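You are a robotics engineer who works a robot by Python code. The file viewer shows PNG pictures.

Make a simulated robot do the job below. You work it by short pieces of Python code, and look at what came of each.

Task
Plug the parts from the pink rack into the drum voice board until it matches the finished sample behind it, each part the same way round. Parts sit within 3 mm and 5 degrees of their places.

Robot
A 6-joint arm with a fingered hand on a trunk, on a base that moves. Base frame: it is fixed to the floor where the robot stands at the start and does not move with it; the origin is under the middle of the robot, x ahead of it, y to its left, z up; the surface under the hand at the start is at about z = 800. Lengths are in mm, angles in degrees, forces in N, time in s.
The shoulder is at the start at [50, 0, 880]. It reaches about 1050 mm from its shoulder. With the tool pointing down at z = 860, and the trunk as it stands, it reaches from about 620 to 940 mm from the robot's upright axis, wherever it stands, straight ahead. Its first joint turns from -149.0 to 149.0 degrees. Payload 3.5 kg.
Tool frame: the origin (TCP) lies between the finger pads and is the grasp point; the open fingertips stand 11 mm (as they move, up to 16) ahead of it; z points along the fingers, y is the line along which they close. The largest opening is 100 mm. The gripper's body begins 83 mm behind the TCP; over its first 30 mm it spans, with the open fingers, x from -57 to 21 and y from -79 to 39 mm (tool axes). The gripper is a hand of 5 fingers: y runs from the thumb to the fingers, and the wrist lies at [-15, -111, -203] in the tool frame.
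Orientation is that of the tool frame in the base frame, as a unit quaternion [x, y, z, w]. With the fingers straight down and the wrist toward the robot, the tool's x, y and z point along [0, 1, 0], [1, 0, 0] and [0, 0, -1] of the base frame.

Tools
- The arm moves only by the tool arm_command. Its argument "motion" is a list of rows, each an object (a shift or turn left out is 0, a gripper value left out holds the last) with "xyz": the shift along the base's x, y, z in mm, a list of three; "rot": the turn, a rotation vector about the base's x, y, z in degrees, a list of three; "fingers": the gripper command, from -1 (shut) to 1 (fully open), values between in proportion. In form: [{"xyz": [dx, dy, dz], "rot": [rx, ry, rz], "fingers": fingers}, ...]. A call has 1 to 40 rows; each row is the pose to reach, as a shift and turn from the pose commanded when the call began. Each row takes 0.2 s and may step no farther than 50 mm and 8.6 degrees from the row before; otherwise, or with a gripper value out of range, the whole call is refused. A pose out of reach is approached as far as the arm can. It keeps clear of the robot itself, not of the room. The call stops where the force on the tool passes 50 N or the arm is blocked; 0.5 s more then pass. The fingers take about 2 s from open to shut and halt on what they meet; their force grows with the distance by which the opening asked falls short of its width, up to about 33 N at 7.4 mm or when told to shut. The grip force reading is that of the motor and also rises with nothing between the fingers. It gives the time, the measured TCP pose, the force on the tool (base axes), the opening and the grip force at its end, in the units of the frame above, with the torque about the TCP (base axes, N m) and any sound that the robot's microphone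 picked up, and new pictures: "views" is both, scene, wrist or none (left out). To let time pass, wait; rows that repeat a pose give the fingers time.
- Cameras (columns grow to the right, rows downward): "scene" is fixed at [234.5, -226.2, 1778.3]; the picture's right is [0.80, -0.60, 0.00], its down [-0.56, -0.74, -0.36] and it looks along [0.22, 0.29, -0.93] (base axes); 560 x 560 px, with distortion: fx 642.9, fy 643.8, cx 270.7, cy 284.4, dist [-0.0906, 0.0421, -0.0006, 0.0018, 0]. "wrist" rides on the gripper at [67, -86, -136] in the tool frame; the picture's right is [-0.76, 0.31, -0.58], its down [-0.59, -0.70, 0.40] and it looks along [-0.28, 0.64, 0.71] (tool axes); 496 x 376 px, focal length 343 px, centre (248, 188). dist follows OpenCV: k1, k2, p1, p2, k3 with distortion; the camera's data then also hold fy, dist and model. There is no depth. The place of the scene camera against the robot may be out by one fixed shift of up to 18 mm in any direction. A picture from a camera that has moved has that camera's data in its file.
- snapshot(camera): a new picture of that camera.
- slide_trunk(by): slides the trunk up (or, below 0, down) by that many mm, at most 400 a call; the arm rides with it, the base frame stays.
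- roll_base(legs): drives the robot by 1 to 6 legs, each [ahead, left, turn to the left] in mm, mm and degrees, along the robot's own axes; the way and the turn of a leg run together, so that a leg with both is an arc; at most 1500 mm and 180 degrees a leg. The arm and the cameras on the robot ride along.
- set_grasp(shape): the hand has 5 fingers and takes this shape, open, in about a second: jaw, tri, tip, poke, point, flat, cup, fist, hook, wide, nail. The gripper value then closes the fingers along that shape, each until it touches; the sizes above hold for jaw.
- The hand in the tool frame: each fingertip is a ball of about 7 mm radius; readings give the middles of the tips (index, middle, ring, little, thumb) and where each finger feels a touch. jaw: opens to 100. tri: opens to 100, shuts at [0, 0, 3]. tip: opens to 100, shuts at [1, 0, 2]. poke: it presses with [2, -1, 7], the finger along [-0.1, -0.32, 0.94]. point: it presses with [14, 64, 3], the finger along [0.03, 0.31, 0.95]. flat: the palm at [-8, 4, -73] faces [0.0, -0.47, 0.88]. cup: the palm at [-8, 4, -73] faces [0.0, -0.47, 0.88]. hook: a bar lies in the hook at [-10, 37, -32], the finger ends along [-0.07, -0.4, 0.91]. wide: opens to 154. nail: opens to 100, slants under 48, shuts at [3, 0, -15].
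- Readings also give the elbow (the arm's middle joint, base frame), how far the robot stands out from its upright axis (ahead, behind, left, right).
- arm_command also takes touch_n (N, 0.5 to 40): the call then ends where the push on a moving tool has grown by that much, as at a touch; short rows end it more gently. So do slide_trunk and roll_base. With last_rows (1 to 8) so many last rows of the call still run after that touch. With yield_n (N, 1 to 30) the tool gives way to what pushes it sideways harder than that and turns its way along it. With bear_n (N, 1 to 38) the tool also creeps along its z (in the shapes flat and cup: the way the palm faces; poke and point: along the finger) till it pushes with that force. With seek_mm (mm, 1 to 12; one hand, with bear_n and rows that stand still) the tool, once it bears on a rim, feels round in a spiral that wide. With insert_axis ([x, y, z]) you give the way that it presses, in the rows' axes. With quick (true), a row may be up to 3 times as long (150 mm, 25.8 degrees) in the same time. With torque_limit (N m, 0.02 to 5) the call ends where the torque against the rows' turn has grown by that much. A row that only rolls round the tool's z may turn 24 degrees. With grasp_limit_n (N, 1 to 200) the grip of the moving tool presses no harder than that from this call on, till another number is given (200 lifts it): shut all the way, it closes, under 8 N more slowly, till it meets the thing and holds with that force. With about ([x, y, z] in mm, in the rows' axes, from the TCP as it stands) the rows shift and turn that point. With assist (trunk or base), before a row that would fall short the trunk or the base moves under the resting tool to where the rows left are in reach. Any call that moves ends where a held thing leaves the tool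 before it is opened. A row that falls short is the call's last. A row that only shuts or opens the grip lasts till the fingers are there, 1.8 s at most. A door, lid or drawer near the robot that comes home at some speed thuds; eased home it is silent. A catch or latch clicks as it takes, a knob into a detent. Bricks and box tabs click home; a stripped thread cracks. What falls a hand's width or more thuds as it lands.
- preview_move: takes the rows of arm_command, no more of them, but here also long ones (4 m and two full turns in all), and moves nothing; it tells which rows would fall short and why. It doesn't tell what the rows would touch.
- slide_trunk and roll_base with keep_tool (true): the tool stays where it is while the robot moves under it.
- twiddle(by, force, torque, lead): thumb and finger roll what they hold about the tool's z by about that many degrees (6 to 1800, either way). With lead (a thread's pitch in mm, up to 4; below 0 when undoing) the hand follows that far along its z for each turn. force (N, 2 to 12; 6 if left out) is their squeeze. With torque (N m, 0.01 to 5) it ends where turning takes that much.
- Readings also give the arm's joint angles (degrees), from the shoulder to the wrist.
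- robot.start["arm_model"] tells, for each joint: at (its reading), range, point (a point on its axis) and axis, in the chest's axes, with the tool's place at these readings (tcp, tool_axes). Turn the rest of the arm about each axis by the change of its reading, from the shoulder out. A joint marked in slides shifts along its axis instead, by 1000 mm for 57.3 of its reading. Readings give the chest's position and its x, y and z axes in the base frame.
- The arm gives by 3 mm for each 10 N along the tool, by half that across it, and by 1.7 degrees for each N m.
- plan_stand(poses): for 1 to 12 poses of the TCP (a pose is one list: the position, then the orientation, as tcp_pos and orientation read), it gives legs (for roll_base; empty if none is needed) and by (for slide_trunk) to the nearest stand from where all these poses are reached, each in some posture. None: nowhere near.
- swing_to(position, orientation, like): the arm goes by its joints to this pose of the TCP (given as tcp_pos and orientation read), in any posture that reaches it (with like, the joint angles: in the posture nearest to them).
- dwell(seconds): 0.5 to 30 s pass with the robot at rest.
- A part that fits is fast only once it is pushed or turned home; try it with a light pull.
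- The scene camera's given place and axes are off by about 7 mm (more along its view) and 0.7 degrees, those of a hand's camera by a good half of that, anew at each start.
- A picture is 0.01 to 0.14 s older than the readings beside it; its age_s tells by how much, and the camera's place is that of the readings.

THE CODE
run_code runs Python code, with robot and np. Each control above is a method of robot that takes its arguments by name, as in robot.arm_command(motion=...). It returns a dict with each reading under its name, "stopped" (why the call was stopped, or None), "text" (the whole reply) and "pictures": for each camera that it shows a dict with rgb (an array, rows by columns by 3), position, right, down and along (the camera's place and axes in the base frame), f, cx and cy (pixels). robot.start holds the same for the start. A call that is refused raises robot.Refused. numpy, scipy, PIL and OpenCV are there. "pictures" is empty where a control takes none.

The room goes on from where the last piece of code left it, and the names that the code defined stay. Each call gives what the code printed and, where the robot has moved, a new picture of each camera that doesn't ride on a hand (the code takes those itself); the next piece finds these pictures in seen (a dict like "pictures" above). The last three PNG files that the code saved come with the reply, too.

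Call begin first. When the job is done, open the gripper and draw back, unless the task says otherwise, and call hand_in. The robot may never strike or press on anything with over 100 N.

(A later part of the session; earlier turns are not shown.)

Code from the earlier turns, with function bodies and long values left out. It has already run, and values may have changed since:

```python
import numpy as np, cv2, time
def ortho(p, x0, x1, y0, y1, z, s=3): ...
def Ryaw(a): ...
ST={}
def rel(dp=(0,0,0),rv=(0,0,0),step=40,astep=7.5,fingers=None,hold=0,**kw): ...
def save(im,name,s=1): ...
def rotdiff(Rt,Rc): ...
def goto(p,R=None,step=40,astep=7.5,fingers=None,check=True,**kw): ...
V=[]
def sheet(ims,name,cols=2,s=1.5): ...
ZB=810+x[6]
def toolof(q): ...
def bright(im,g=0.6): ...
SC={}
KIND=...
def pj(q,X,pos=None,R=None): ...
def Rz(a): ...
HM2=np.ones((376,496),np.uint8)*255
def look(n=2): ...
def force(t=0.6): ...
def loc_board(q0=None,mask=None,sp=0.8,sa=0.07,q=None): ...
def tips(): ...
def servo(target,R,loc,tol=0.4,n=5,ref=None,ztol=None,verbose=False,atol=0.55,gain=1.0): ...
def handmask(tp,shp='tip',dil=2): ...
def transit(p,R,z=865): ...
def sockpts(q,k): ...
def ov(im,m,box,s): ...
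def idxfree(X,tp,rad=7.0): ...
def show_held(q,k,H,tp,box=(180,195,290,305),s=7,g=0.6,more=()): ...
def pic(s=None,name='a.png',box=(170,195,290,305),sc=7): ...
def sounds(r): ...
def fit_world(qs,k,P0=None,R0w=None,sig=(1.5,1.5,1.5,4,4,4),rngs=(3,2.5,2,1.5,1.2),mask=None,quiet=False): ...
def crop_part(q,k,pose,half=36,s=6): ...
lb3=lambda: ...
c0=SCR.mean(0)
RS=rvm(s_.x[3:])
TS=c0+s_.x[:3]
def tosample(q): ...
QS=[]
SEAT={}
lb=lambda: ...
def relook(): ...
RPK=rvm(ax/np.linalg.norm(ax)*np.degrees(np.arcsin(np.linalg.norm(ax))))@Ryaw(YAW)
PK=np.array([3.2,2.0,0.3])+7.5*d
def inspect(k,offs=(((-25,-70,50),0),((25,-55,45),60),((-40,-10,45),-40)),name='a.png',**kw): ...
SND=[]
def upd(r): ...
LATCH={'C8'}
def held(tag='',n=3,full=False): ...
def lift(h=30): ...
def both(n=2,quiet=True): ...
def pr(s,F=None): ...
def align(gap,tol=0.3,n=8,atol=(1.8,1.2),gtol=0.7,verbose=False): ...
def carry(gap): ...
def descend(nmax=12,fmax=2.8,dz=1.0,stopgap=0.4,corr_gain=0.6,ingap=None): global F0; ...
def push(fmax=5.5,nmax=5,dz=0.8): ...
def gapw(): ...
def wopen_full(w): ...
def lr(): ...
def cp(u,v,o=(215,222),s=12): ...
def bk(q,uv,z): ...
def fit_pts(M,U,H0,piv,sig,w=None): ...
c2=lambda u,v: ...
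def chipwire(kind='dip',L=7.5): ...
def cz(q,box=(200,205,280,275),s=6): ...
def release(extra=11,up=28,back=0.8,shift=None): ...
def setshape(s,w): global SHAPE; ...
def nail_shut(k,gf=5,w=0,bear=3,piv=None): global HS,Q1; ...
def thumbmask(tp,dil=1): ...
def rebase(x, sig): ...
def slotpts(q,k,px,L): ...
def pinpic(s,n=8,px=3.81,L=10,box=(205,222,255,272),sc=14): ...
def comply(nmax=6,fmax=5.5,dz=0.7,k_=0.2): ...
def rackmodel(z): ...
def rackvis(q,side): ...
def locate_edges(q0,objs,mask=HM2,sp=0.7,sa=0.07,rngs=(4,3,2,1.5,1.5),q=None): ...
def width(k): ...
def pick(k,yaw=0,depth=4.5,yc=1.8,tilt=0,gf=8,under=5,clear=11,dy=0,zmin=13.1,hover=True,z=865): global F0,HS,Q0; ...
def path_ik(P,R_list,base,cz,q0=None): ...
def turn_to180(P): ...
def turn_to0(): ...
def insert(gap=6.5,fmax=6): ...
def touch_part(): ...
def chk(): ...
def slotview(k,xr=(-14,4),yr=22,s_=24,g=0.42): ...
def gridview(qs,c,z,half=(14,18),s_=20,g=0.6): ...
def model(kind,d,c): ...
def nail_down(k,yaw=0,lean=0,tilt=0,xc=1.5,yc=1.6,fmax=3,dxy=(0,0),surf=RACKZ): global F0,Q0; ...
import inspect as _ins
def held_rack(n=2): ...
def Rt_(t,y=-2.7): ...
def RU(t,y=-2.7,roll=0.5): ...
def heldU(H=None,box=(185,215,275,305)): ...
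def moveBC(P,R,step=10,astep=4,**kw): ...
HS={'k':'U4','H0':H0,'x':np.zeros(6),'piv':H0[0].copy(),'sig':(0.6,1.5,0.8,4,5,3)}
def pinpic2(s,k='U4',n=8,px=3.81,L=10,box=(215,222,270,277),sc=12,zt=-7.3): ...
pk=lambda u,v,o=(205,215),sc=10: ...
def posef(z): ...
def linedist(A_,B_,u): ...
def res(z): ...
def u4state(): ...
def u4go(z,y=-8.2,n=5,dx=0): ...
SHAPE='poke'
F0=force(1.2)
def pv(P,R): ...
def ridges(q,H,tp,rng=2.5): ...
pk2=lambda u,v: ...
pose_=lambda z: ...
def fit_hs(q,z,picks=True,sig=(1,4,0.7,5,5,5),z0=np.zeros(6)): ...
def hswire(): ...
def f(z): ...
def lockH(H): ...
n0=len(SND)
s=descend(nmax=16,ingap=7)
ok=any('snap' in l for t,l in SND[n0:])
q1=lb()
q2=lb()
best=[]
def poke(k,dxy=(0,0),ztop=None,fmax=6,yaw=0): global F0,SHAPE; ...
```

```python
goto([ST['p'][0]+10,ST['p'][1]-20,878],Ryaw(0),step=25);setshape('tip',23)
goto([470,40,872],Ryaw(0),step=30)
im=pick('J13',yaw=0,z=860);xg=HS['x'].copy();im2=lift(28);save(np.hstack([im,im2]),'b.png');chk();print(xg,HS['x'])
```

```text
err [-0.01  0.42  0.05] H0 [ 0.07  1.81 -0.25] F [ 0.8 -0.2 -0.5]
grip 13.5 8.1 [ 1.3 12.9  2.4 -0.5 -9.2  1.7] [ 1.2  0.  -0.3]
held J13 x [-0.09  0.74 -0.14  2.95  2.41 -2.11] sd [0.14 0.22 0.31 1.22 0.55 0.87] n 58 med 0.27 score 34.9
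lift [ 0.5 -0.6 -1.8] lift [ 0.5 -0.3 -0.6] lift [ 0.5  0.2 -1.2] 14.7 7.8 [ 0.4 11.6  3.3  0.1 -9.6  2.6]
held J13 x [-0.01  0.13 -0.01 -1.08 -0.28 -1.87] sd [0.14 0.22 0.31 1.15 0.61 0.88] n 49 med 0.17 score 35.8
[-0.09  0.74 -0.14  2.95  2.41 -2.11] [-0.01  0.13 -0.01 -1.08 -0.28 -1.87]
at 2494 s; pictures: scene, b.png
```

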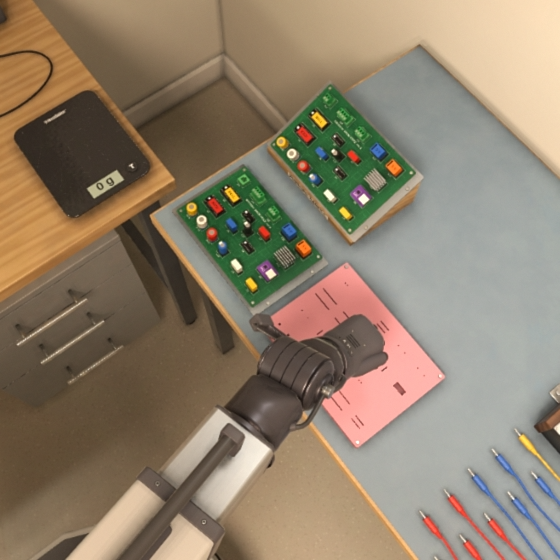

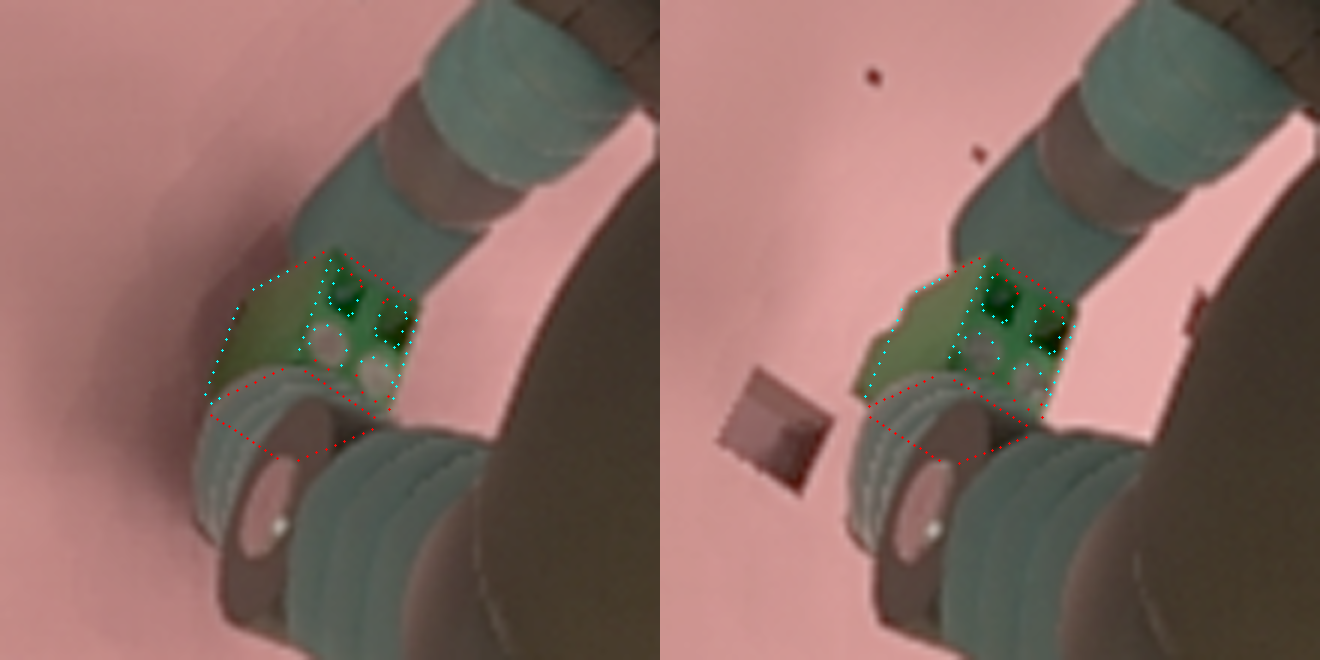

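```python
rebase([0,0.15,0,-0.3,0.3,-1.6],(0.35,0.6,0.3,0.6,0.6,0.6))
n0=len(SND);s=carry(8.5);im=pic(sc=5,name=None);s=descend(nmax=14,ingap=5)
if len(SND)==n0 and s['gap']<2.2: comply(7,6,0.8)
save(np.hstack([im,pic(sc=5,name=None)]),'a.png');ok=any('snap' in l for t,l in SND[n0:]);print(ok)
if ok: LATCH.add('J13')
```

```text
e [-0.7 -0. ] gap 12.0 ang [-0.3  0.4  0. ] x [-0.2  1.9 -0.1  0.1  0.2 -0.4] 
e [-0.2 -0.2] gap 8.2 ang [-0.2  0.4  0. ] x [-0.2  1.9 -0.1  0.   0.3 -0.4] 
e [0.  0.1] gap 6.9 ang [-0.1  0.3 -0.1] x [-0.2  1.9 -0.1 -0.   0.4 -0.3] F [ 0.2  0.6 -0.4]
e [-1.1  0.1] gap 6.8 ang [-0.5  0.4 -0.3] x [-0.3  1.8 -0.1  0.   0.  -0.1] F [-0.6  1.2  0.2]
e [-0.2 -0.3] gap 5.6 ang [-0.7  0.5 -0.4] x [-0.3  1.8 -0.1  0.1 -0.3 -0. ] F [-0.9 -0.2  0.2]
e [0.3 0.2] gap 5.2 ang [-0.6  0.4 -0.4] x [-0.4  1.8 -0.1  0.  -0.2 -0. ] F [-0.8  1.4  0.5]
e [0.3 0.4] gap 4.4 ang [-0.3  0.4 -0.2] x [-0.5  1.8 -0.2  0.1  0.2 -0.2] F [-1.1  0.8  1.9]
e [-0.4  0.3] gap 1.8 ang [-0.6  0.4 -0.5] x [ 0.2  1.5  0.1 -0.  -0.1  0. ] F [-0.4  0.8 -0.4]
e [-0.2  0.4] gap 1.7 ang [ 0.2  0.5 -0.2] x [-0.   1.3 -0.   0.   0.7 -0.2] F [-1.6  0.8  0.2]
e [-0.1  0.3] gap 0.5 ang [-0.2  0.3 -0.2] x [-0.2  1.3 -0.  -0.1  0.4 -0.2] F [-1.6  0.5 -0.4]
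e [-0.2 -0.2] gap -0.2 ang [ 0.1  0.3 -0.1] x [-0.2  1.6 -0.1  0.   0.6 -0.3] F [0.6 0.4 0.3]
***  2522.0 heard: snap
e [-0.3 -0.3] gap -0.2 ang [-0.   0.4 -0.1] x [-0.4  1.6 -0.1  0.1  0.4 -0.2] F [-0.9  0.3  2.4]
True
at 2523 s; pictures: scene, a.png
```

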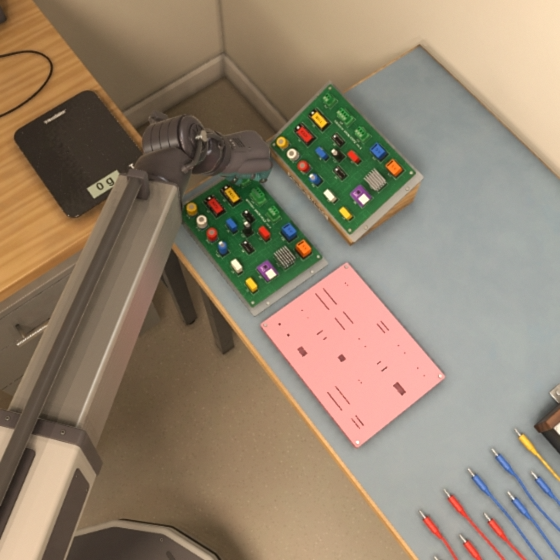

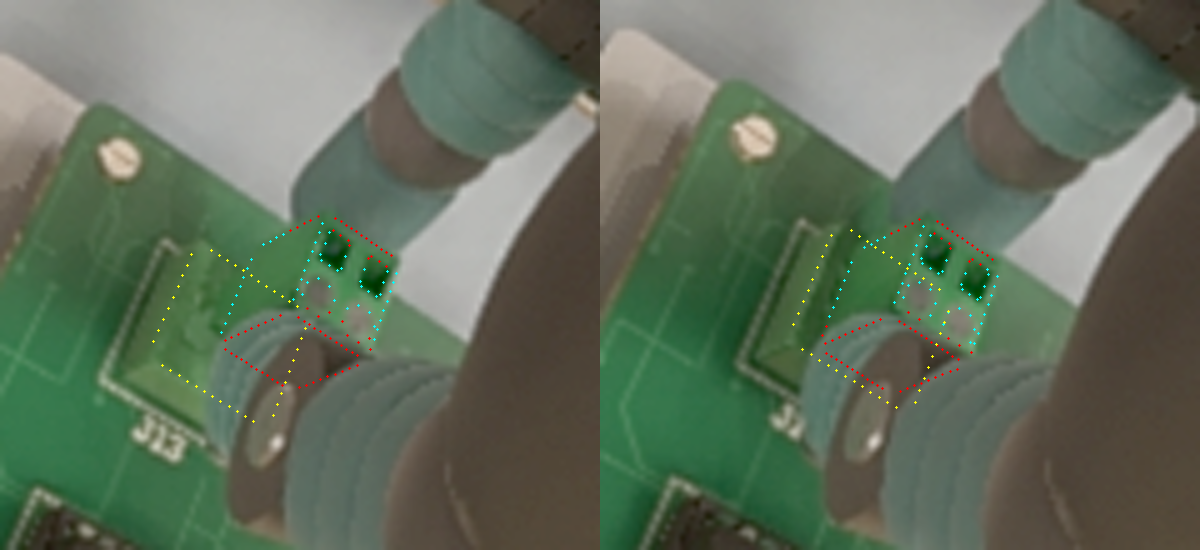

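```python
release(extra=10,up=40); print(len(LATCH),sorted(set(SC)-LATCH))
QF=[]
for p,a in(([545,205,880],0),([480,205,880],0),([480,140,880],0),([545,140,880],0),([545,70,880],0),([480,60,880],0),
           ([470,45,880],60),([545,45,880],60),([545,115,880],60),([470,115,880],60),([470,190,880],60),([545,190,880],60)):
    try: goto(p,Ryaw(a),step=30);q=loc_board(look(3));QF.append(q)
    except RuntimeError as e: print(p,a,str(e)[:80])
print([(q['info'].get('n'),q['info'].get('med')) for q in QF])
mk=HM2&handmask(tips(),SHAPE,4);FIN={}
for k in SC:
    qs=[q for q in QF if (lambda u:25<u[0]<300 and 25<u[1]<350 and mk[int(u[1]),int(u[0])]>0)(pj(q,np.r_[SC[k],ZB+SEAT[k]][None])[0])]
    sg=(1.5,1.5,1.5,4,4,0.01) if KIND[k]=='kn' else (1.5,1.5,1.5,4,4,4)
    pose,x=fit_world(qs,k,np.r_[SC[k],ZB+SEAT[k]],sig=sg,mask=mk,quiet=True,rngs=(2.5,2,1.5,1.2));FIN[k]=(pose,x,qs);print('%-5s views %d  offset %s  turn %s'%(k,len(qs),x[:3].round(1),x[3:].round(1)))
```

```text
open 23.5 shift 1.1 None [ 0.8  0.1 -1. ]
20 []
[(45, 0.06), (81, 0.06), (121, 0.06), (57, 0.05), (49, 0.1), (117, 0.06), (149, 0.09), (134, 0.06), (139, 0.06), (139, 0.07), (77, 0.08), (100, 0.09)]
J13   views 8  offset [0.  0.1 0.2]  turn [-0.3 -1.1 -0.5]
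J14   views 9  offset [-0.1 -0.1  0.2]  turn [ 0.3 -0.8  0.6]
J15   views 8  offset [-0.1  0.1  0. ]  turn [-0.  -1.2  0.3]
K10   views 4  offset [-0.   0.1  0.2]  turn [ 0.1 -0.4  0.4]
K11   views 4  offset [-0.   0.1  0.1]  turn [0.5 0.3 0. ]
U1    views 9  offset [0.1 0.1 0.1]  turn [ 0.7  0.2 -0.4]
U3    views 7  offset [ 0.  -0.1  0. ]  turn [ 1.5 -2.8  0.3]
C7    views 6  offset [ 0.2 -0.   0.2]  turn [0.6 1.2 2.5]
H12   views 5  offset [0.  0.4 0.6]  turn [-0.2  1.9 -0.3]
C17   views 7  offset [ 0.1  0.1 -0.4]  turn [ 0.2  0.  -1.5]
U2    views 6  offset [0.1 0.1 0.1]  turn [0.6 0.4 0. ]
C6    views 7  offset [ 0.1 -0.2  0.3]  turn [1.  1.1 0.1]
U4    views 6  offset [-0.  -0.1 -0.2]  turn [ 1.5 -0.8 -0.3]
M5    views 5  offset [-0.   0.1  0. ]  turn [ 0.2 -0.2 -0. ]
RV18  views 3  offset [ 0.  -0.   0.1]  turn [-1.7  1.3 -0. ]
RV19  views 4  offset [-0.  -0.   0.1]  turn [ 0.5  0.6 -0. ]
RV20  views 4  offset [-0.   0.   0.2]  turn [-0.   1.2  0. ]
C16   views 4  offset [ 0.  -0.1 -0.2]  turn [-0.4  0.6 -4.3]
C8    views 3  offset [ 0.1 -0.1  0.4]  turn [0.1 1.2 0.6]
C9    views 3  offset [ 0.2 -0.   0.2]  turn [0.5 1.5 0.4]
at 2548 s; pictures: scene
```

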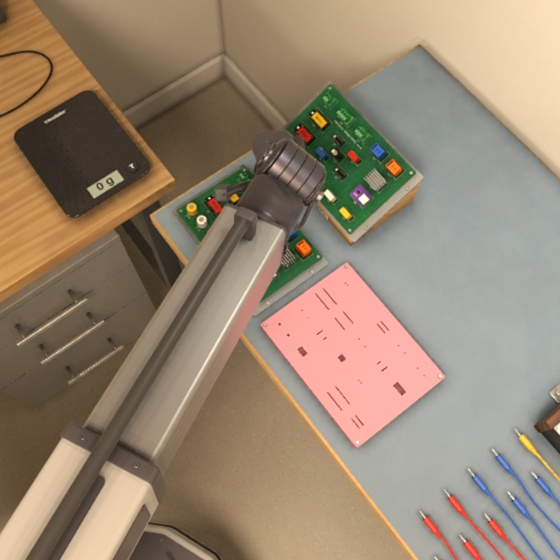

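```python
QC={}
for k in('C16','C17'):
    QC[k]=[]
    for o,a in(((22,-8,52),0),((8,-25,52),0),((10,-22,52),50),((25,5,52),-25),((15,-12,52),90)):
        try: goto(np.r_[SC[k],ZB]+o,Ryaw(a),step=25);QC[k].append(loc_board(look(5)))
        except RuntimeError as e: print(k,o,a,str(e)[:80])
T=[]
for k in QC:
    zt=FIN[k][0][0][2]
    T+=[bright(ortho(q,SC[k][0]-9,SC[k][0]+9,SC[k][1]-9,SC[k][1]+9,zt,20),0.7) for q in QC[k]]
    while len(T)%5: T.append(np.zeros_like(T[0]))
sheet(T,'a.png',5,1)
import re
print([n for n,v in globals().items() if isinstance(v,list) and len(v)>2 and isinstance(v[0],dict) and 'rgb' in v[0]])
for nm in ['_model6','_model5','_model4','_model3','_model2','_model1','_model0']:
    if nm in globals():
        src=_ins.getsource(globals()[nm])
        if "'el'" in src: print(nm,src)
```

```text
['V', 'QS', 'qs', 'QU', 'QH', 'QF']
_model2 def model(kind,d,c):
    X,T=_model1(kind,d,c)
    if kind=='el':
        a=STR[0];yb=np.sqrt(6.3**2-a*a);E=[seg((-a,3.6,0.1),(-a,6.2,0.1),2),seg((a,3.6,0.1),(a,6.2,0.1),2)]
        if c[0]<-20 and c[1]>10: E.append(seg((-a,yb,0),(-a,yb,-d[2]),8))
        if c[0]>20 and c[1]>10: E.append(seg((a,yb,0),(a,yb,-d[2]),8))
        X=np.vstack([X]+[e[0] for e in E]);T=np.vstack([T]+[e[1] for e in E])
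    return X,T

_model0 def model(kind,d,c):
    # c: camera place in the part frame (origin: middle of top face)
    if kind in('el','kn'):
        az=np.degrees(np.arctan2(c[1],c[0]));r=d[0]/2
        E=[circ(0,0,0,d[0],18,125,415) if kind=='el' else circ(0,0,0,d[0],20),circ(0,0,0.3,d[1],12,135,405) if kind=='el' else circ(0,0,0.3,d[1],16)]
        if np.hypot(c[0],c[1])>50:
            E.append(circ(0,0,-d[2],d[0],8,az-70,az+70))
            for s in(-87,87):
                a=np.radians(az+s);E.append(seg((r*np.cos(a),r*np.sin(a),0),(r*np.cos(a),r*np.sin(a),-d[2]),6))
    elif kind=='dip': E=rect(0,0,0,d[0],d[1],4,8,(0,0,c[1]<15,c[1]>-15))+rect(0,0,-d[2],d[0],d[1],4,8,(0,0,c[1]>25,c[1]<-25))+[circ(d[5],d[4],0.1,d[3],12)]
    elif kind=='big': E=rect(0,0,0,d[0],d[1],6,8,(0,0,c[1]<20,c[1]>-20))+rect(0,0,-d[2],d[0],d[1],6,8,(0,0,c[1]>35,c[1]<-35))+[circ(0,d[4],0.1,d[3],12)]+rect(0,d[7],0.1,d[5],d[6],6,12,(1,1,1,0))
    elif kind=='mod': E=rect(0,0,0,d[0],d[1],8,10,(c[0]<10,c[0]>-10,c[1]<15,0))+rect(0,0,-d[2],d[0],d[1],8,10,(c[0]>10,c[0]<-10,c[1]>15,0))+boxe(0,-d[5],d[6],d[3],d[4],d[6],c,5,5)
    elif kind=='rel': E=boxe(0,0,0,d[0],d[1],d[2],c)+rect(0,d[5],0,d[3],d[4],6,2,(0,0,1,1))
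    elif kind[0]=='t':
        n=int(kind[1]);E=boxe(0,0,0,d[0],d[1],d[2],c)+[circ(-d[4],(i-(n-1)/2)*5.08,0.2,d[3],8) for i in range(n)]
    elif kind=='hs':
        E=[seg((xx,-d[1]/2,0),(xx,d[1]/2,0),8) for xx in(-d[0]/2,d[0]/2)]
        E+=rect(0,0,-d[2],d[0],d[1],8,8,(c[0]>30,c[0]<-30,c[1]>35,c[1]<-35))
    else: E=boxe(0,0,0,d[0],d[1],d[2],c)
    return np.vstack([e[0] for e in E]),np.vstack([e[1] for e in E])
at 2577 s; pictures: scene, a.png
```

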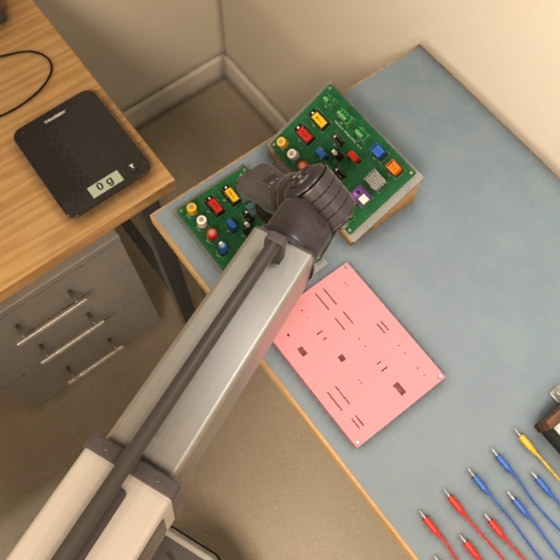

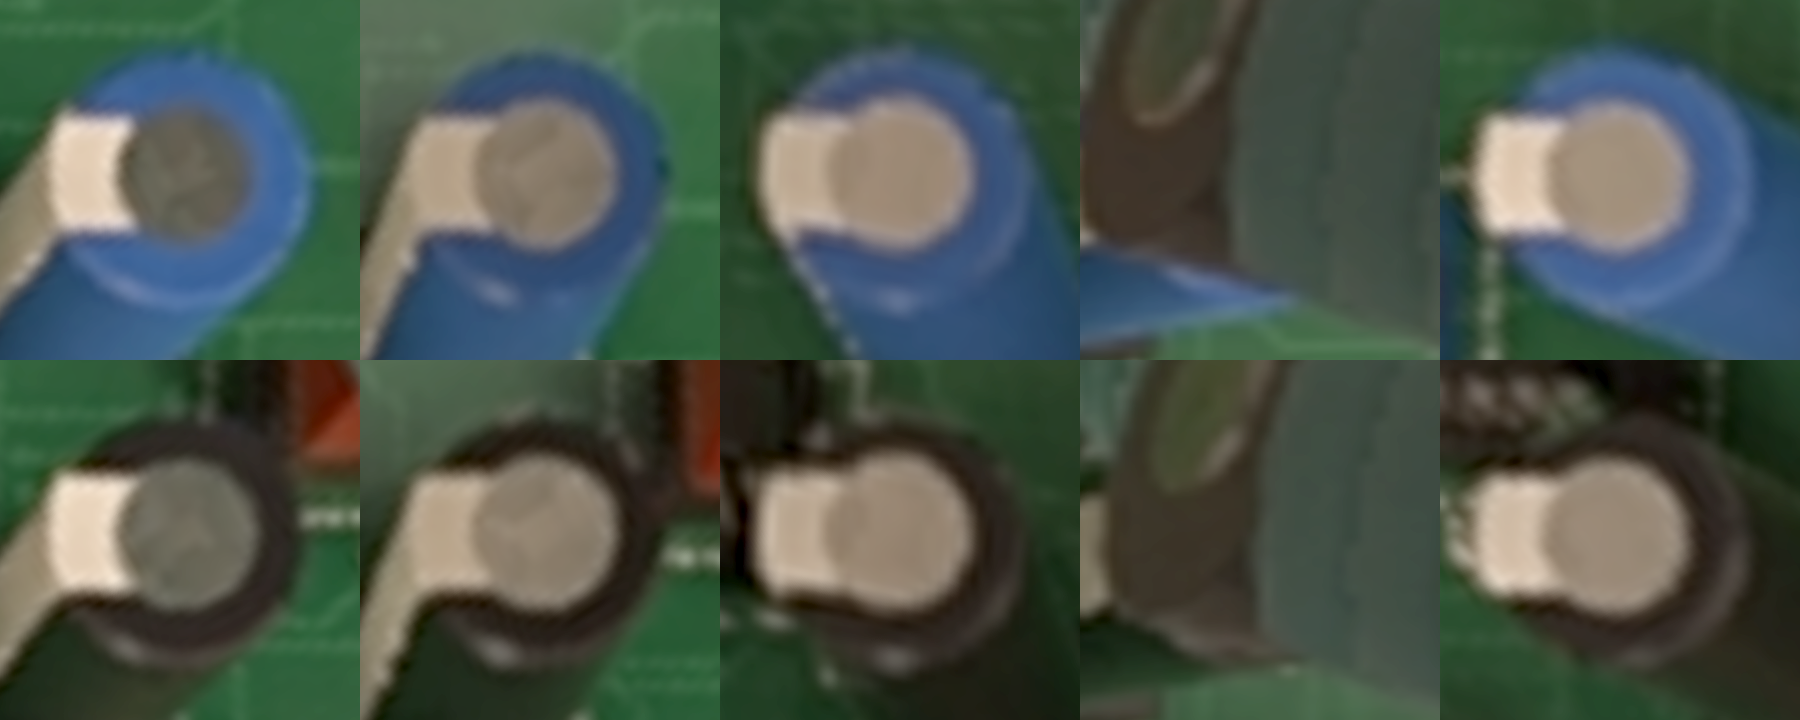

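```python
print(len(V),len(QS),[q['position'].round(0).tolist() for q in QS],TS,c0,rotdiff(RS,np.eye(3)))
QS2=[]
for p in([545,205,880],[480,205,880],[480,140,880],[545,140,880],[545,70,880],[480,60,880]):
    P=RS@(np.array(p)-c0)+TS+[0,0,8]
    try:
        if not QS2: goto([ST['p'][0],ST['p'][1],P[2]+25],Ryaw(45),step=30);goto(P+[0,0,25],Ryaw(0),step=30)
        goto(P,Ryaw(0),step=30);QS2.append(look(3))
    except RuntimeError as e: print(p,P,str(e)[:150])
print(len(QS2))
```

```text
28 7 [[338.0, 275.0, 1064.0], [341.0, 204.0, 1064.0], [338.0, 136.0, 1064.0], [470.0, 88.0, 1079.0], [473.0, 162.0, 1080.0], [471.0, 227.0, 1076.0], [372.0, 235.0, 1067.0]] [673.15 162.27 863.48] [484.6  164.78 812.96] [  0.02 -27.98   0.01]
[545, 205, 880] [695.03 202.47 959.03] would fall short: row 6, 7 (row 6: joint 3 at its end (1 is at the shoulder); short by 10.0 mm and 2.0 degrees; no clear posture reaches the last pose
[545, 140, 880] [695.04 137.47 959.01] would fall short: row 3 (row 3: joint 3 at its end (1 is at the shoulder); short by 18.0 mm and 0.0 degrees; no clear posture reaches the last pose fr
4
at 2587 s; pictures: scene
```

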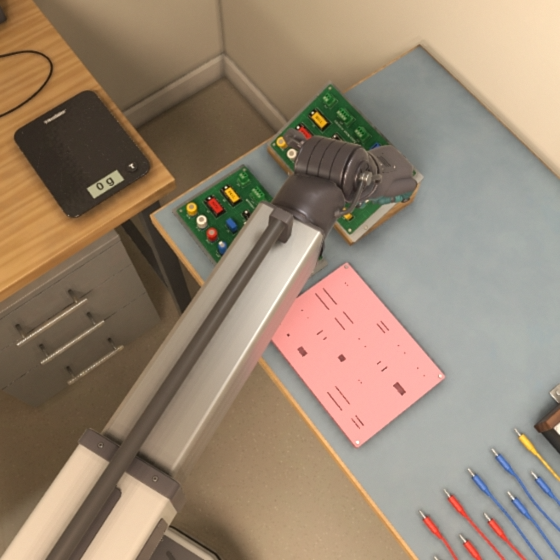

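```python
goto([ST['p'][0]-60,ST['p'][1]-30,975],Ryaw(0),step=30);goto([470,-40,960],Ryaw(0),step=35)
SS=[tosample(q) for q in QS+QS2];mk=HM2&handmask(tips(),SHAPE,4)
def bestview(qs,k):
    c=np.r_[SC[k],ZB+SEAT[k]];b=None
    for q in qs:
        X=c+np.array([[i*12,j*19,0] for i in(-1,0,1) for j in(-1,0,1)]);u=pj(q,X)
        if (u<3).any() or (u[:,0]>330).any() or (u[:,1]>372).any() or not all(mk[int(v),int(w)] for w,v in u): continue
        d=q['position']-c;sc=d[2]/np.linalg.norm(d)**2
        if b is None or sc>b[0]: b=(sc,q)
    return b and b[1]
order=['J13','J14','J15','K10','K11','U1','U3','C7','H12','C17','U2','C6','U4','M5','RV18','RV19','RV20','C16','C8','C9'];T=[]
for k in order:
    pair=[]
    for qs in(SS,QF):
        q=bestview(qs,k);im=np.zeros((28*8,42*8,3),np.uint8) if q is None else bright(ortho(q,SC[k][0]-14,SC[k][0]+14,SC[k][1]-21,SC[k][1]+21,ZB+SEAT[k],8),0.7).copy()
        cv2.putText(im,k+(' sample' if qs is SS else ' board'),(4,18),0,0.6,(255,255,0),2);pair.append(im)
    T.append(np.vstack(pair+[np.full((8,42*8,3),255,np.uint8)]))
sheet(T[:10],'a.png',5,1);sheet(T[10:],'b.png',5,1)
```

```text
Traceback (most recent call last):
  File "code207", line 17, in <module>
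    T.append(np.vstack(pair+[np.full((8,42*8,3),255,np.uint8)]))
             ~~~~~~~~~^^^^^^^^^^^^^^^^^^^^^^^^^^^^^^^^^^^^^^^^^
ValueError: all the input array dimensions except for the concatenation axis must match exactly, but along dimension 1, the array at index 0 has size 337 and the array at index 2 has size 336
at 2589 s; pictures: scene
```

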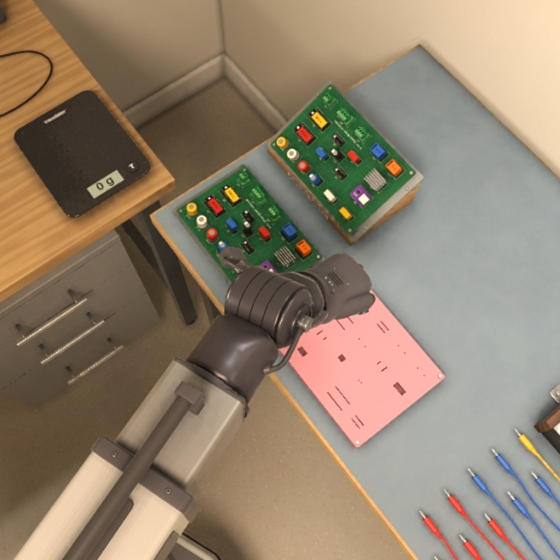

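```python
T=[]
for k in order:
    pair=[]
    for qs in(SS,QF):
        q=bestview(qs,k);im=np.zeros((28*8,42*8,3),np.uint8) if q is None else np.ascontiguousarray(bright(ortho(q,SC[k][0]-14,SC[k][0]+14,SC[k][1]-21,SC[k][1]+21,ZB+SEAT[k],8),0.7)[:224,:336])
        cv2.putText(im,k+(' sample' if qs is SS else ' board'),(4,18),0,0.6,(255,255,0),2);pair.append(im)
    T.append(np.vstack(pair+[np.full((8,42*8,3),255,np.uint8)]))
sheet(T[:10],'a.png',5,1);sheet(T[10:],'b.png',5,1)
```

```text
at 2589 s; pictures: a.png, b.png
```

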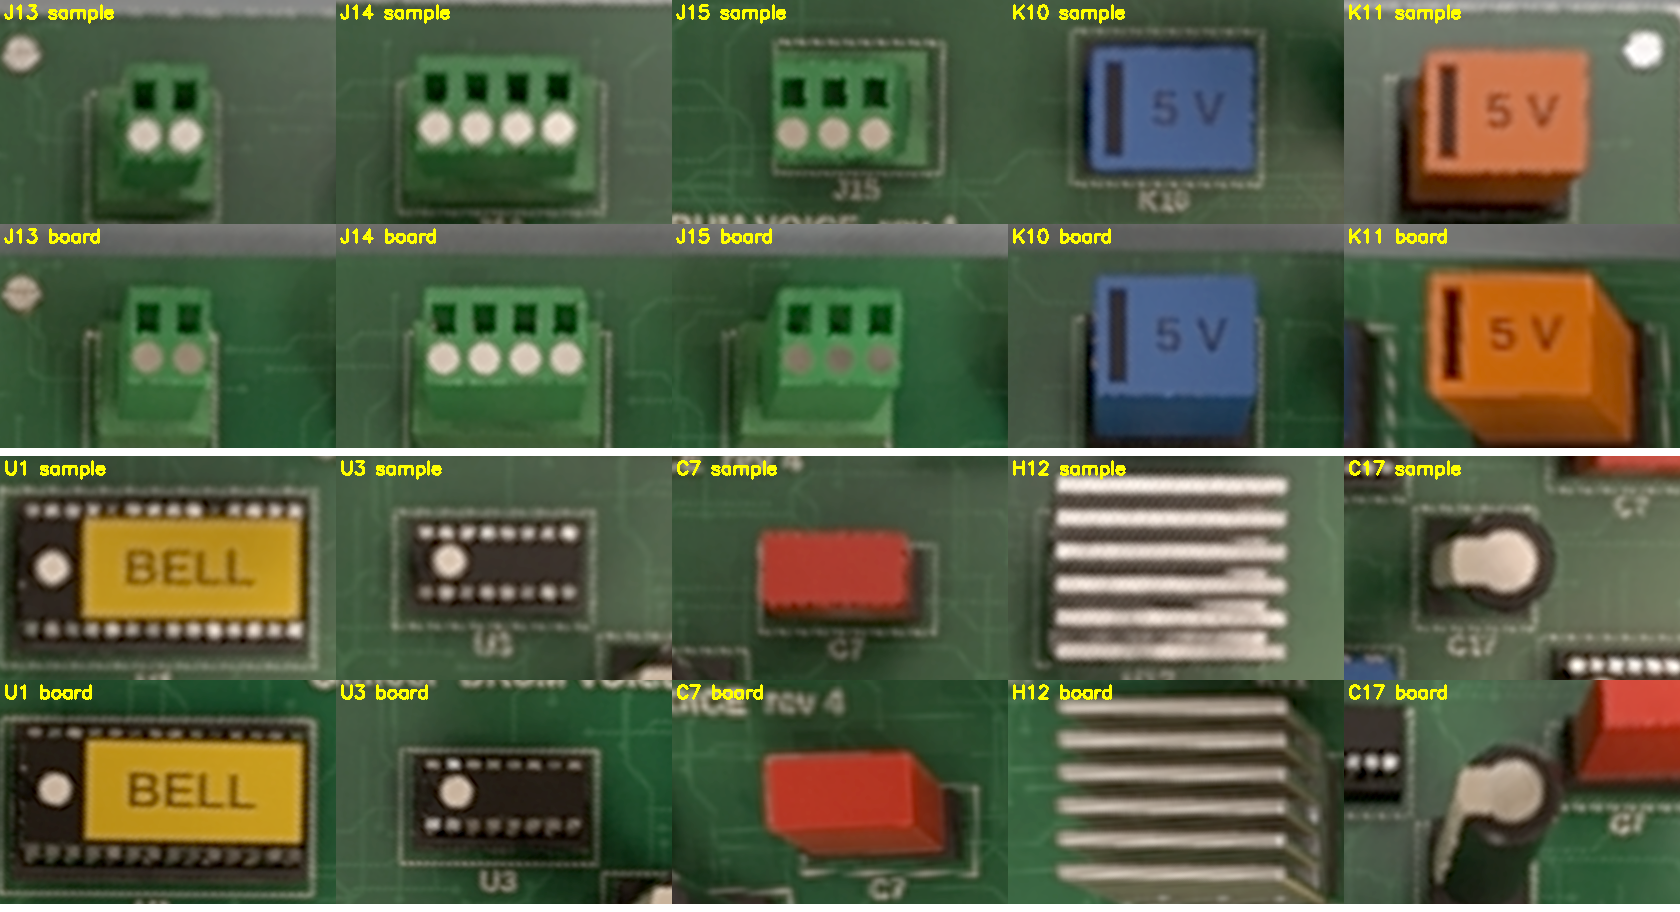

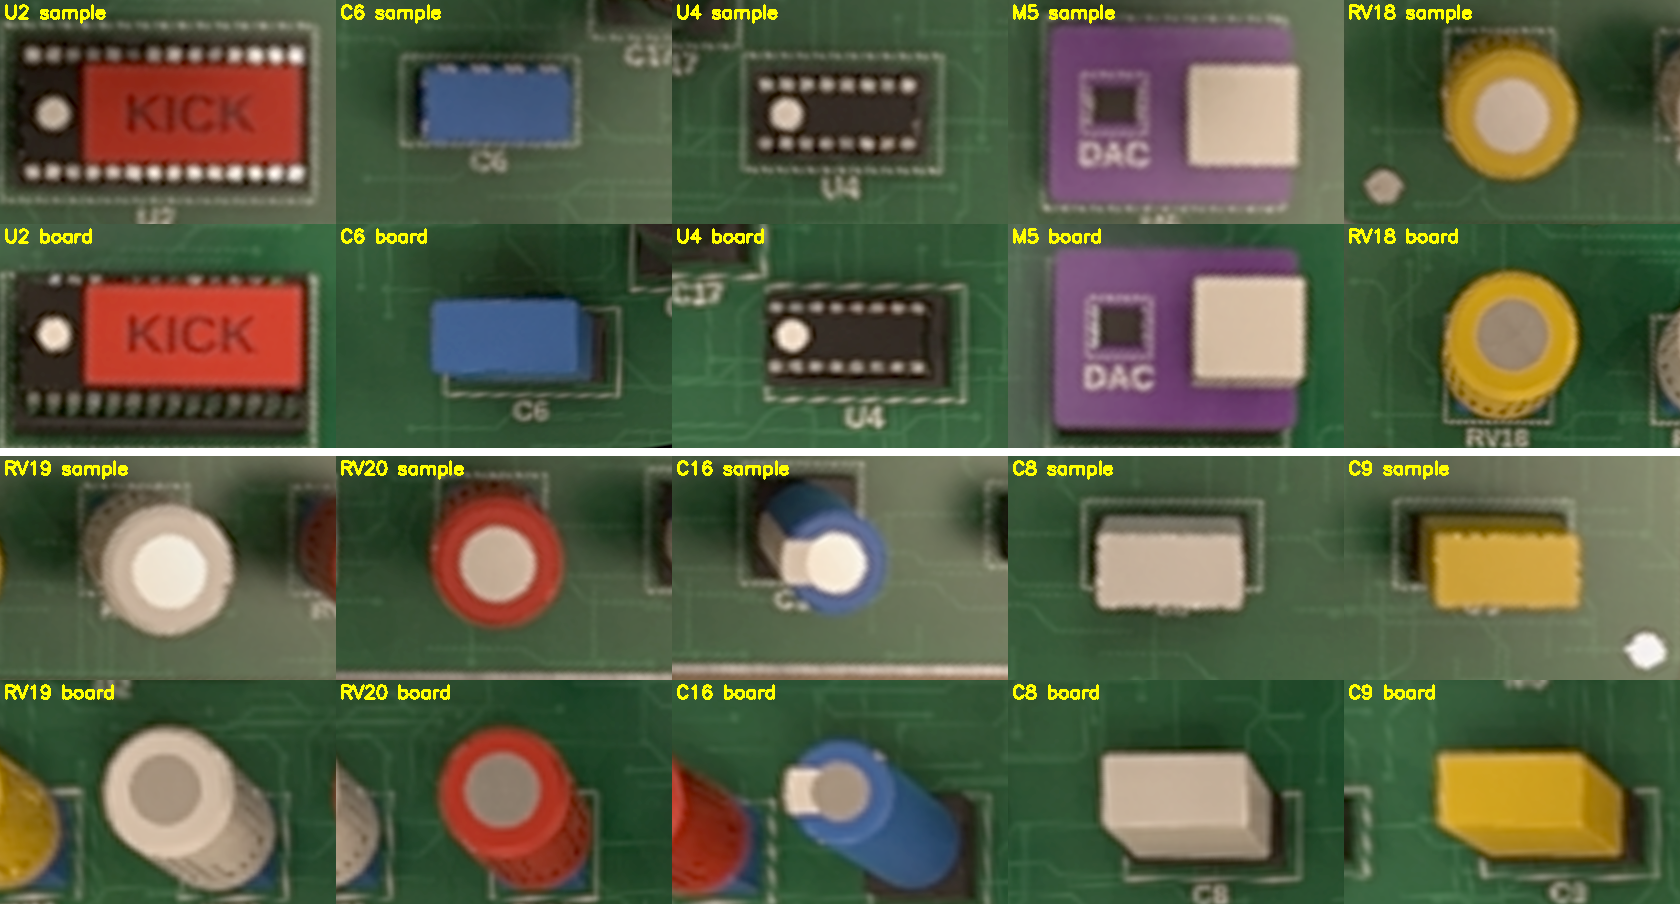

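```python
print(len([1 for t,l in SND if 'snap' in l]),[(t,l) for t,l in SND if 'snap' not in l])
goto([450,100,885],Ryaw(0),step=30)
for k in('C8','RV20','K10'):
    print(k,poke(k,(-0.7,0),fmax=3.6))
```

```text
20 [(1609.1, 'heard: pop')]
[-0.3  -0.35 -0.42] [-0.1 -0.9  1.3] [[1.4, 1.5, 6.3], None, None, None, None]
[-0.4  -0.33 -0.51] [ 0.8 -1.3  3. ] [[-0.1, 3.1, 6.6], None, None, None, None]
[-0.56 -0.29 -0.6 ] [ 0.3 -0.9  6.1] [[0.3, 3.9, 6.7], None, None, None, None]
C8 False
[-0.44 -0.12 -0.16] [0.  0.5 0.4] [[2.0, -0.6, 6.2], None, None, None, None]
[-0.53  0.03 -0.27] [0.  0.6 3.2] [[0.4, 3.3, 6.8], None, None, None, None]
[ 0.32  0.09 -0.39] [-1.5 -0.7  6.3] [[0.4, 3.1, 6.6], None, None, None, None]
RV20 False
[ 0.02 -0.41 -0.81] [0.  0.4 2.5] [[0.5, 2.2, 6.6], None, None, None, None]
[-0.09 -0.57 -0.89] [ 0.7 -1.2  3.2] [[0.7, 4.4, 6.6], None, None, None, None]
[-0.41 -0.67 -0.99] [ 0.5 -1.8  5.1] [[0.9, 4.2, 7.1], None, None, None, None]
K10 False
at 2647 s; pictures: scene
```

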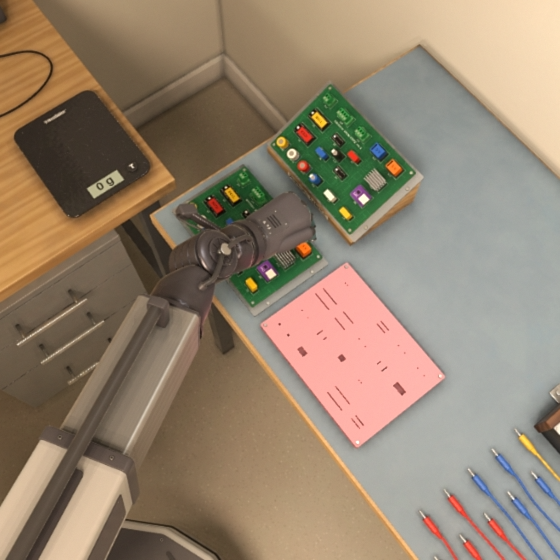

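```python
goto([ST['p'][0]-10,ST['p'][1]-10,900],Ryaw(0),step=20)
q=None
goto([480,-200,960],Ryaw(0),step=35)
upd(robot.set_grasp(shape='jaw'));SHAPE='jaw';r=upd(robot.arm_command(motion=[{'fingers':1}]*6));r=upd(robot.dwell(seconds=2))
print(r['tcp_pos'],r['gripper_width'],r.get('touch'),SND[-2:])
sc=robot.snapshot(camera='scene')['pictures']['scene']['rgb'];s0=robot.start['pictures']['scene']['rgb']
save(np.hstack([cv2.resize(s0,None,fx=1.5,fy=1.5,interpolation=cv2.INTER_CUBIC),cv2.resize(sc,None,fx=1.5,fy=1.5,interpolation=cv2.INTER_CUBIC)]),'a.png')
save(sc[70:330,160:440],'b.png',4)
```

```text
[481.7, -200.0, 956.9] 98.7 None [(2468.4, 'heard: snap'), (2522.0, 'heard: snap')]
at 2655 s; pictures: scene, a.png, b.png
```

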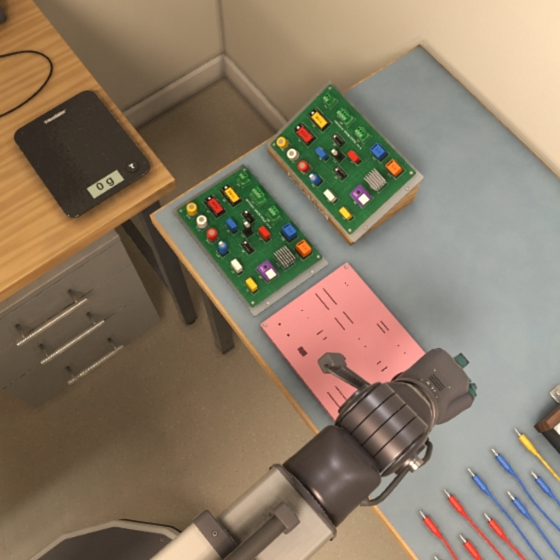

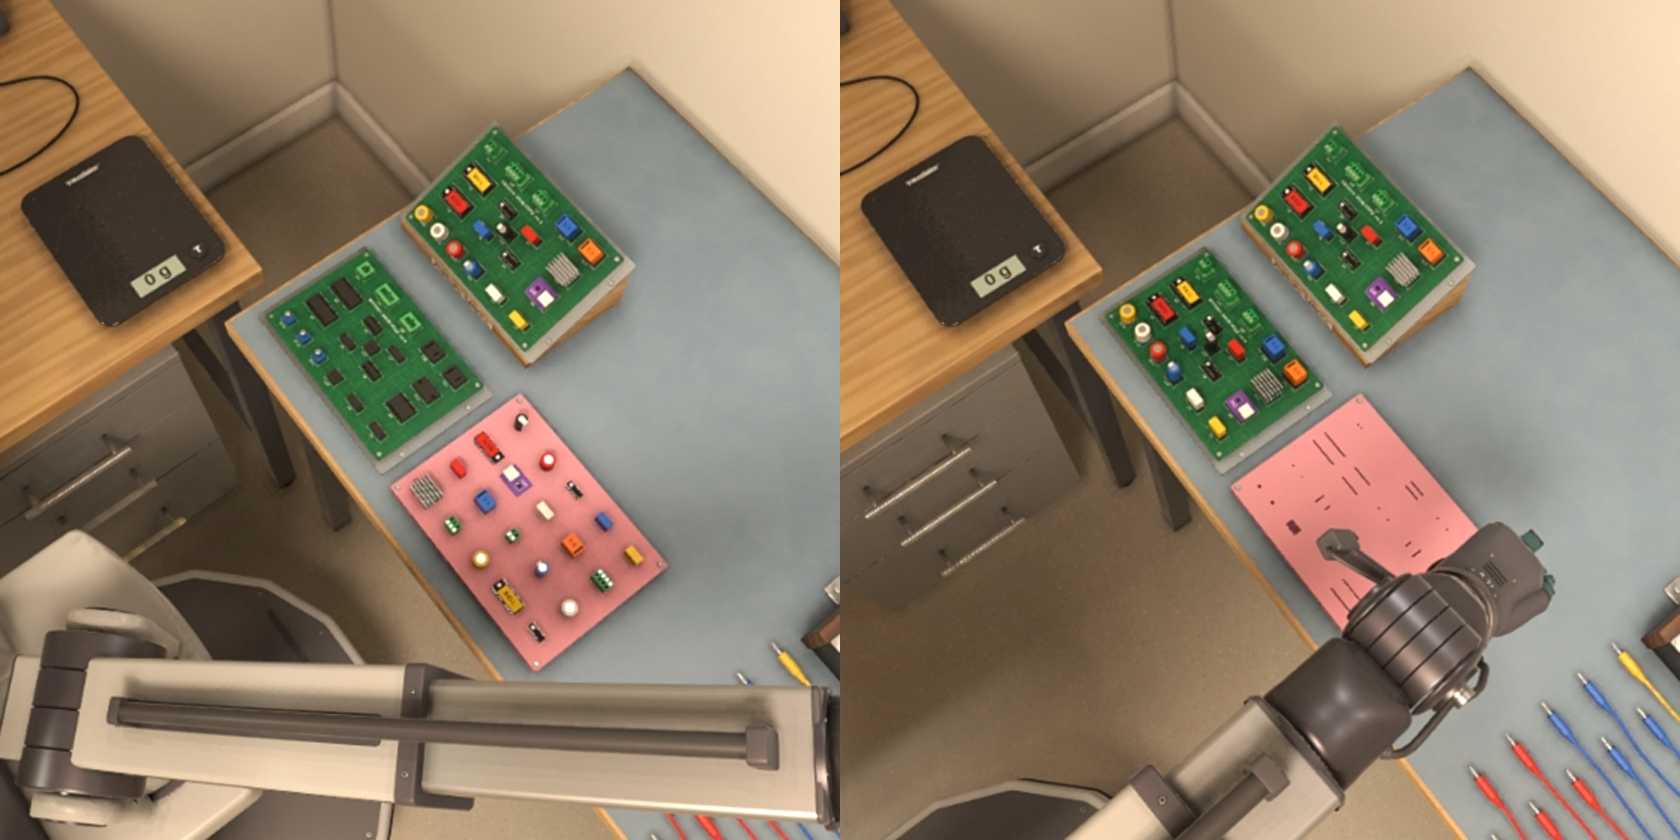

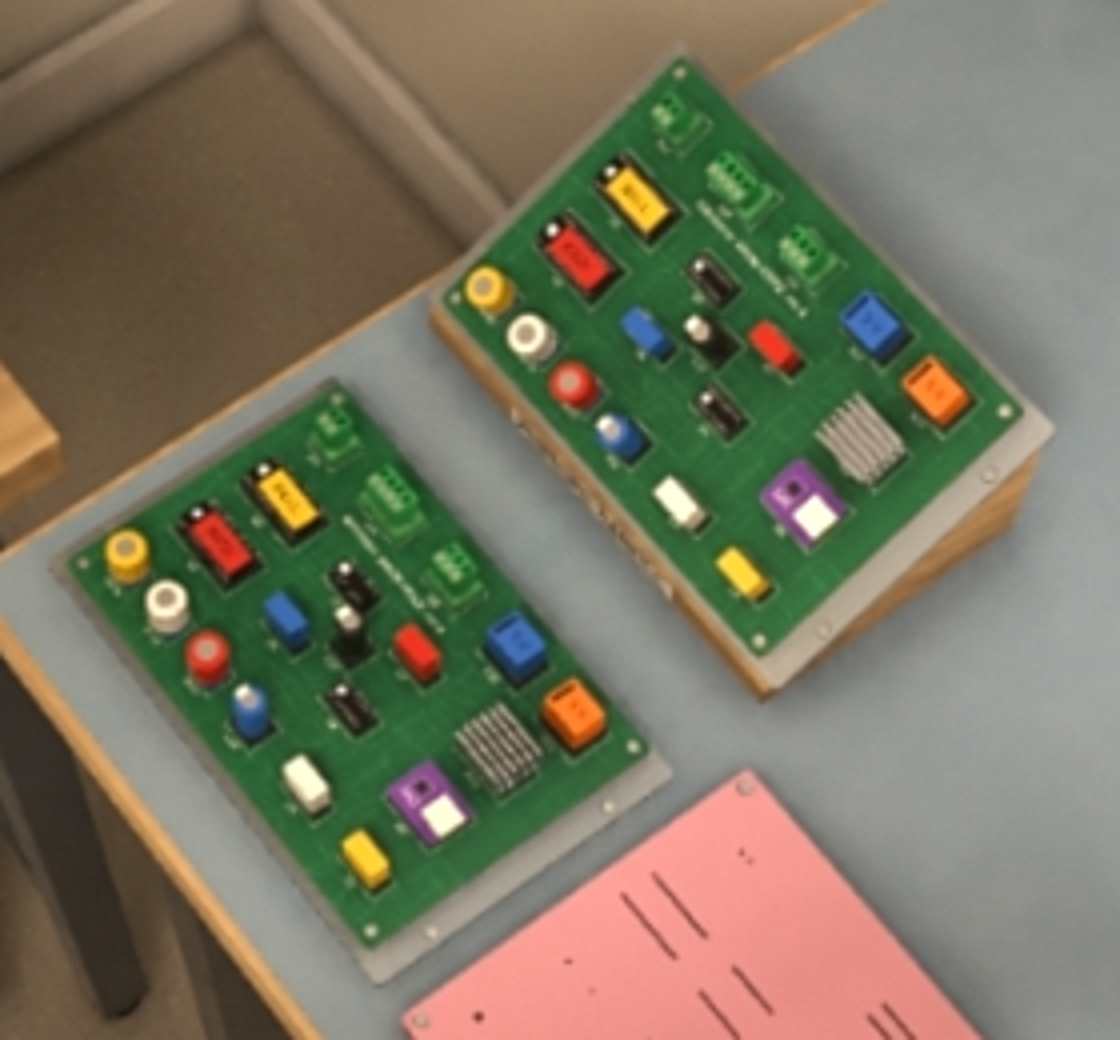

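Request:
hand_in()

```text
Handed in.
```

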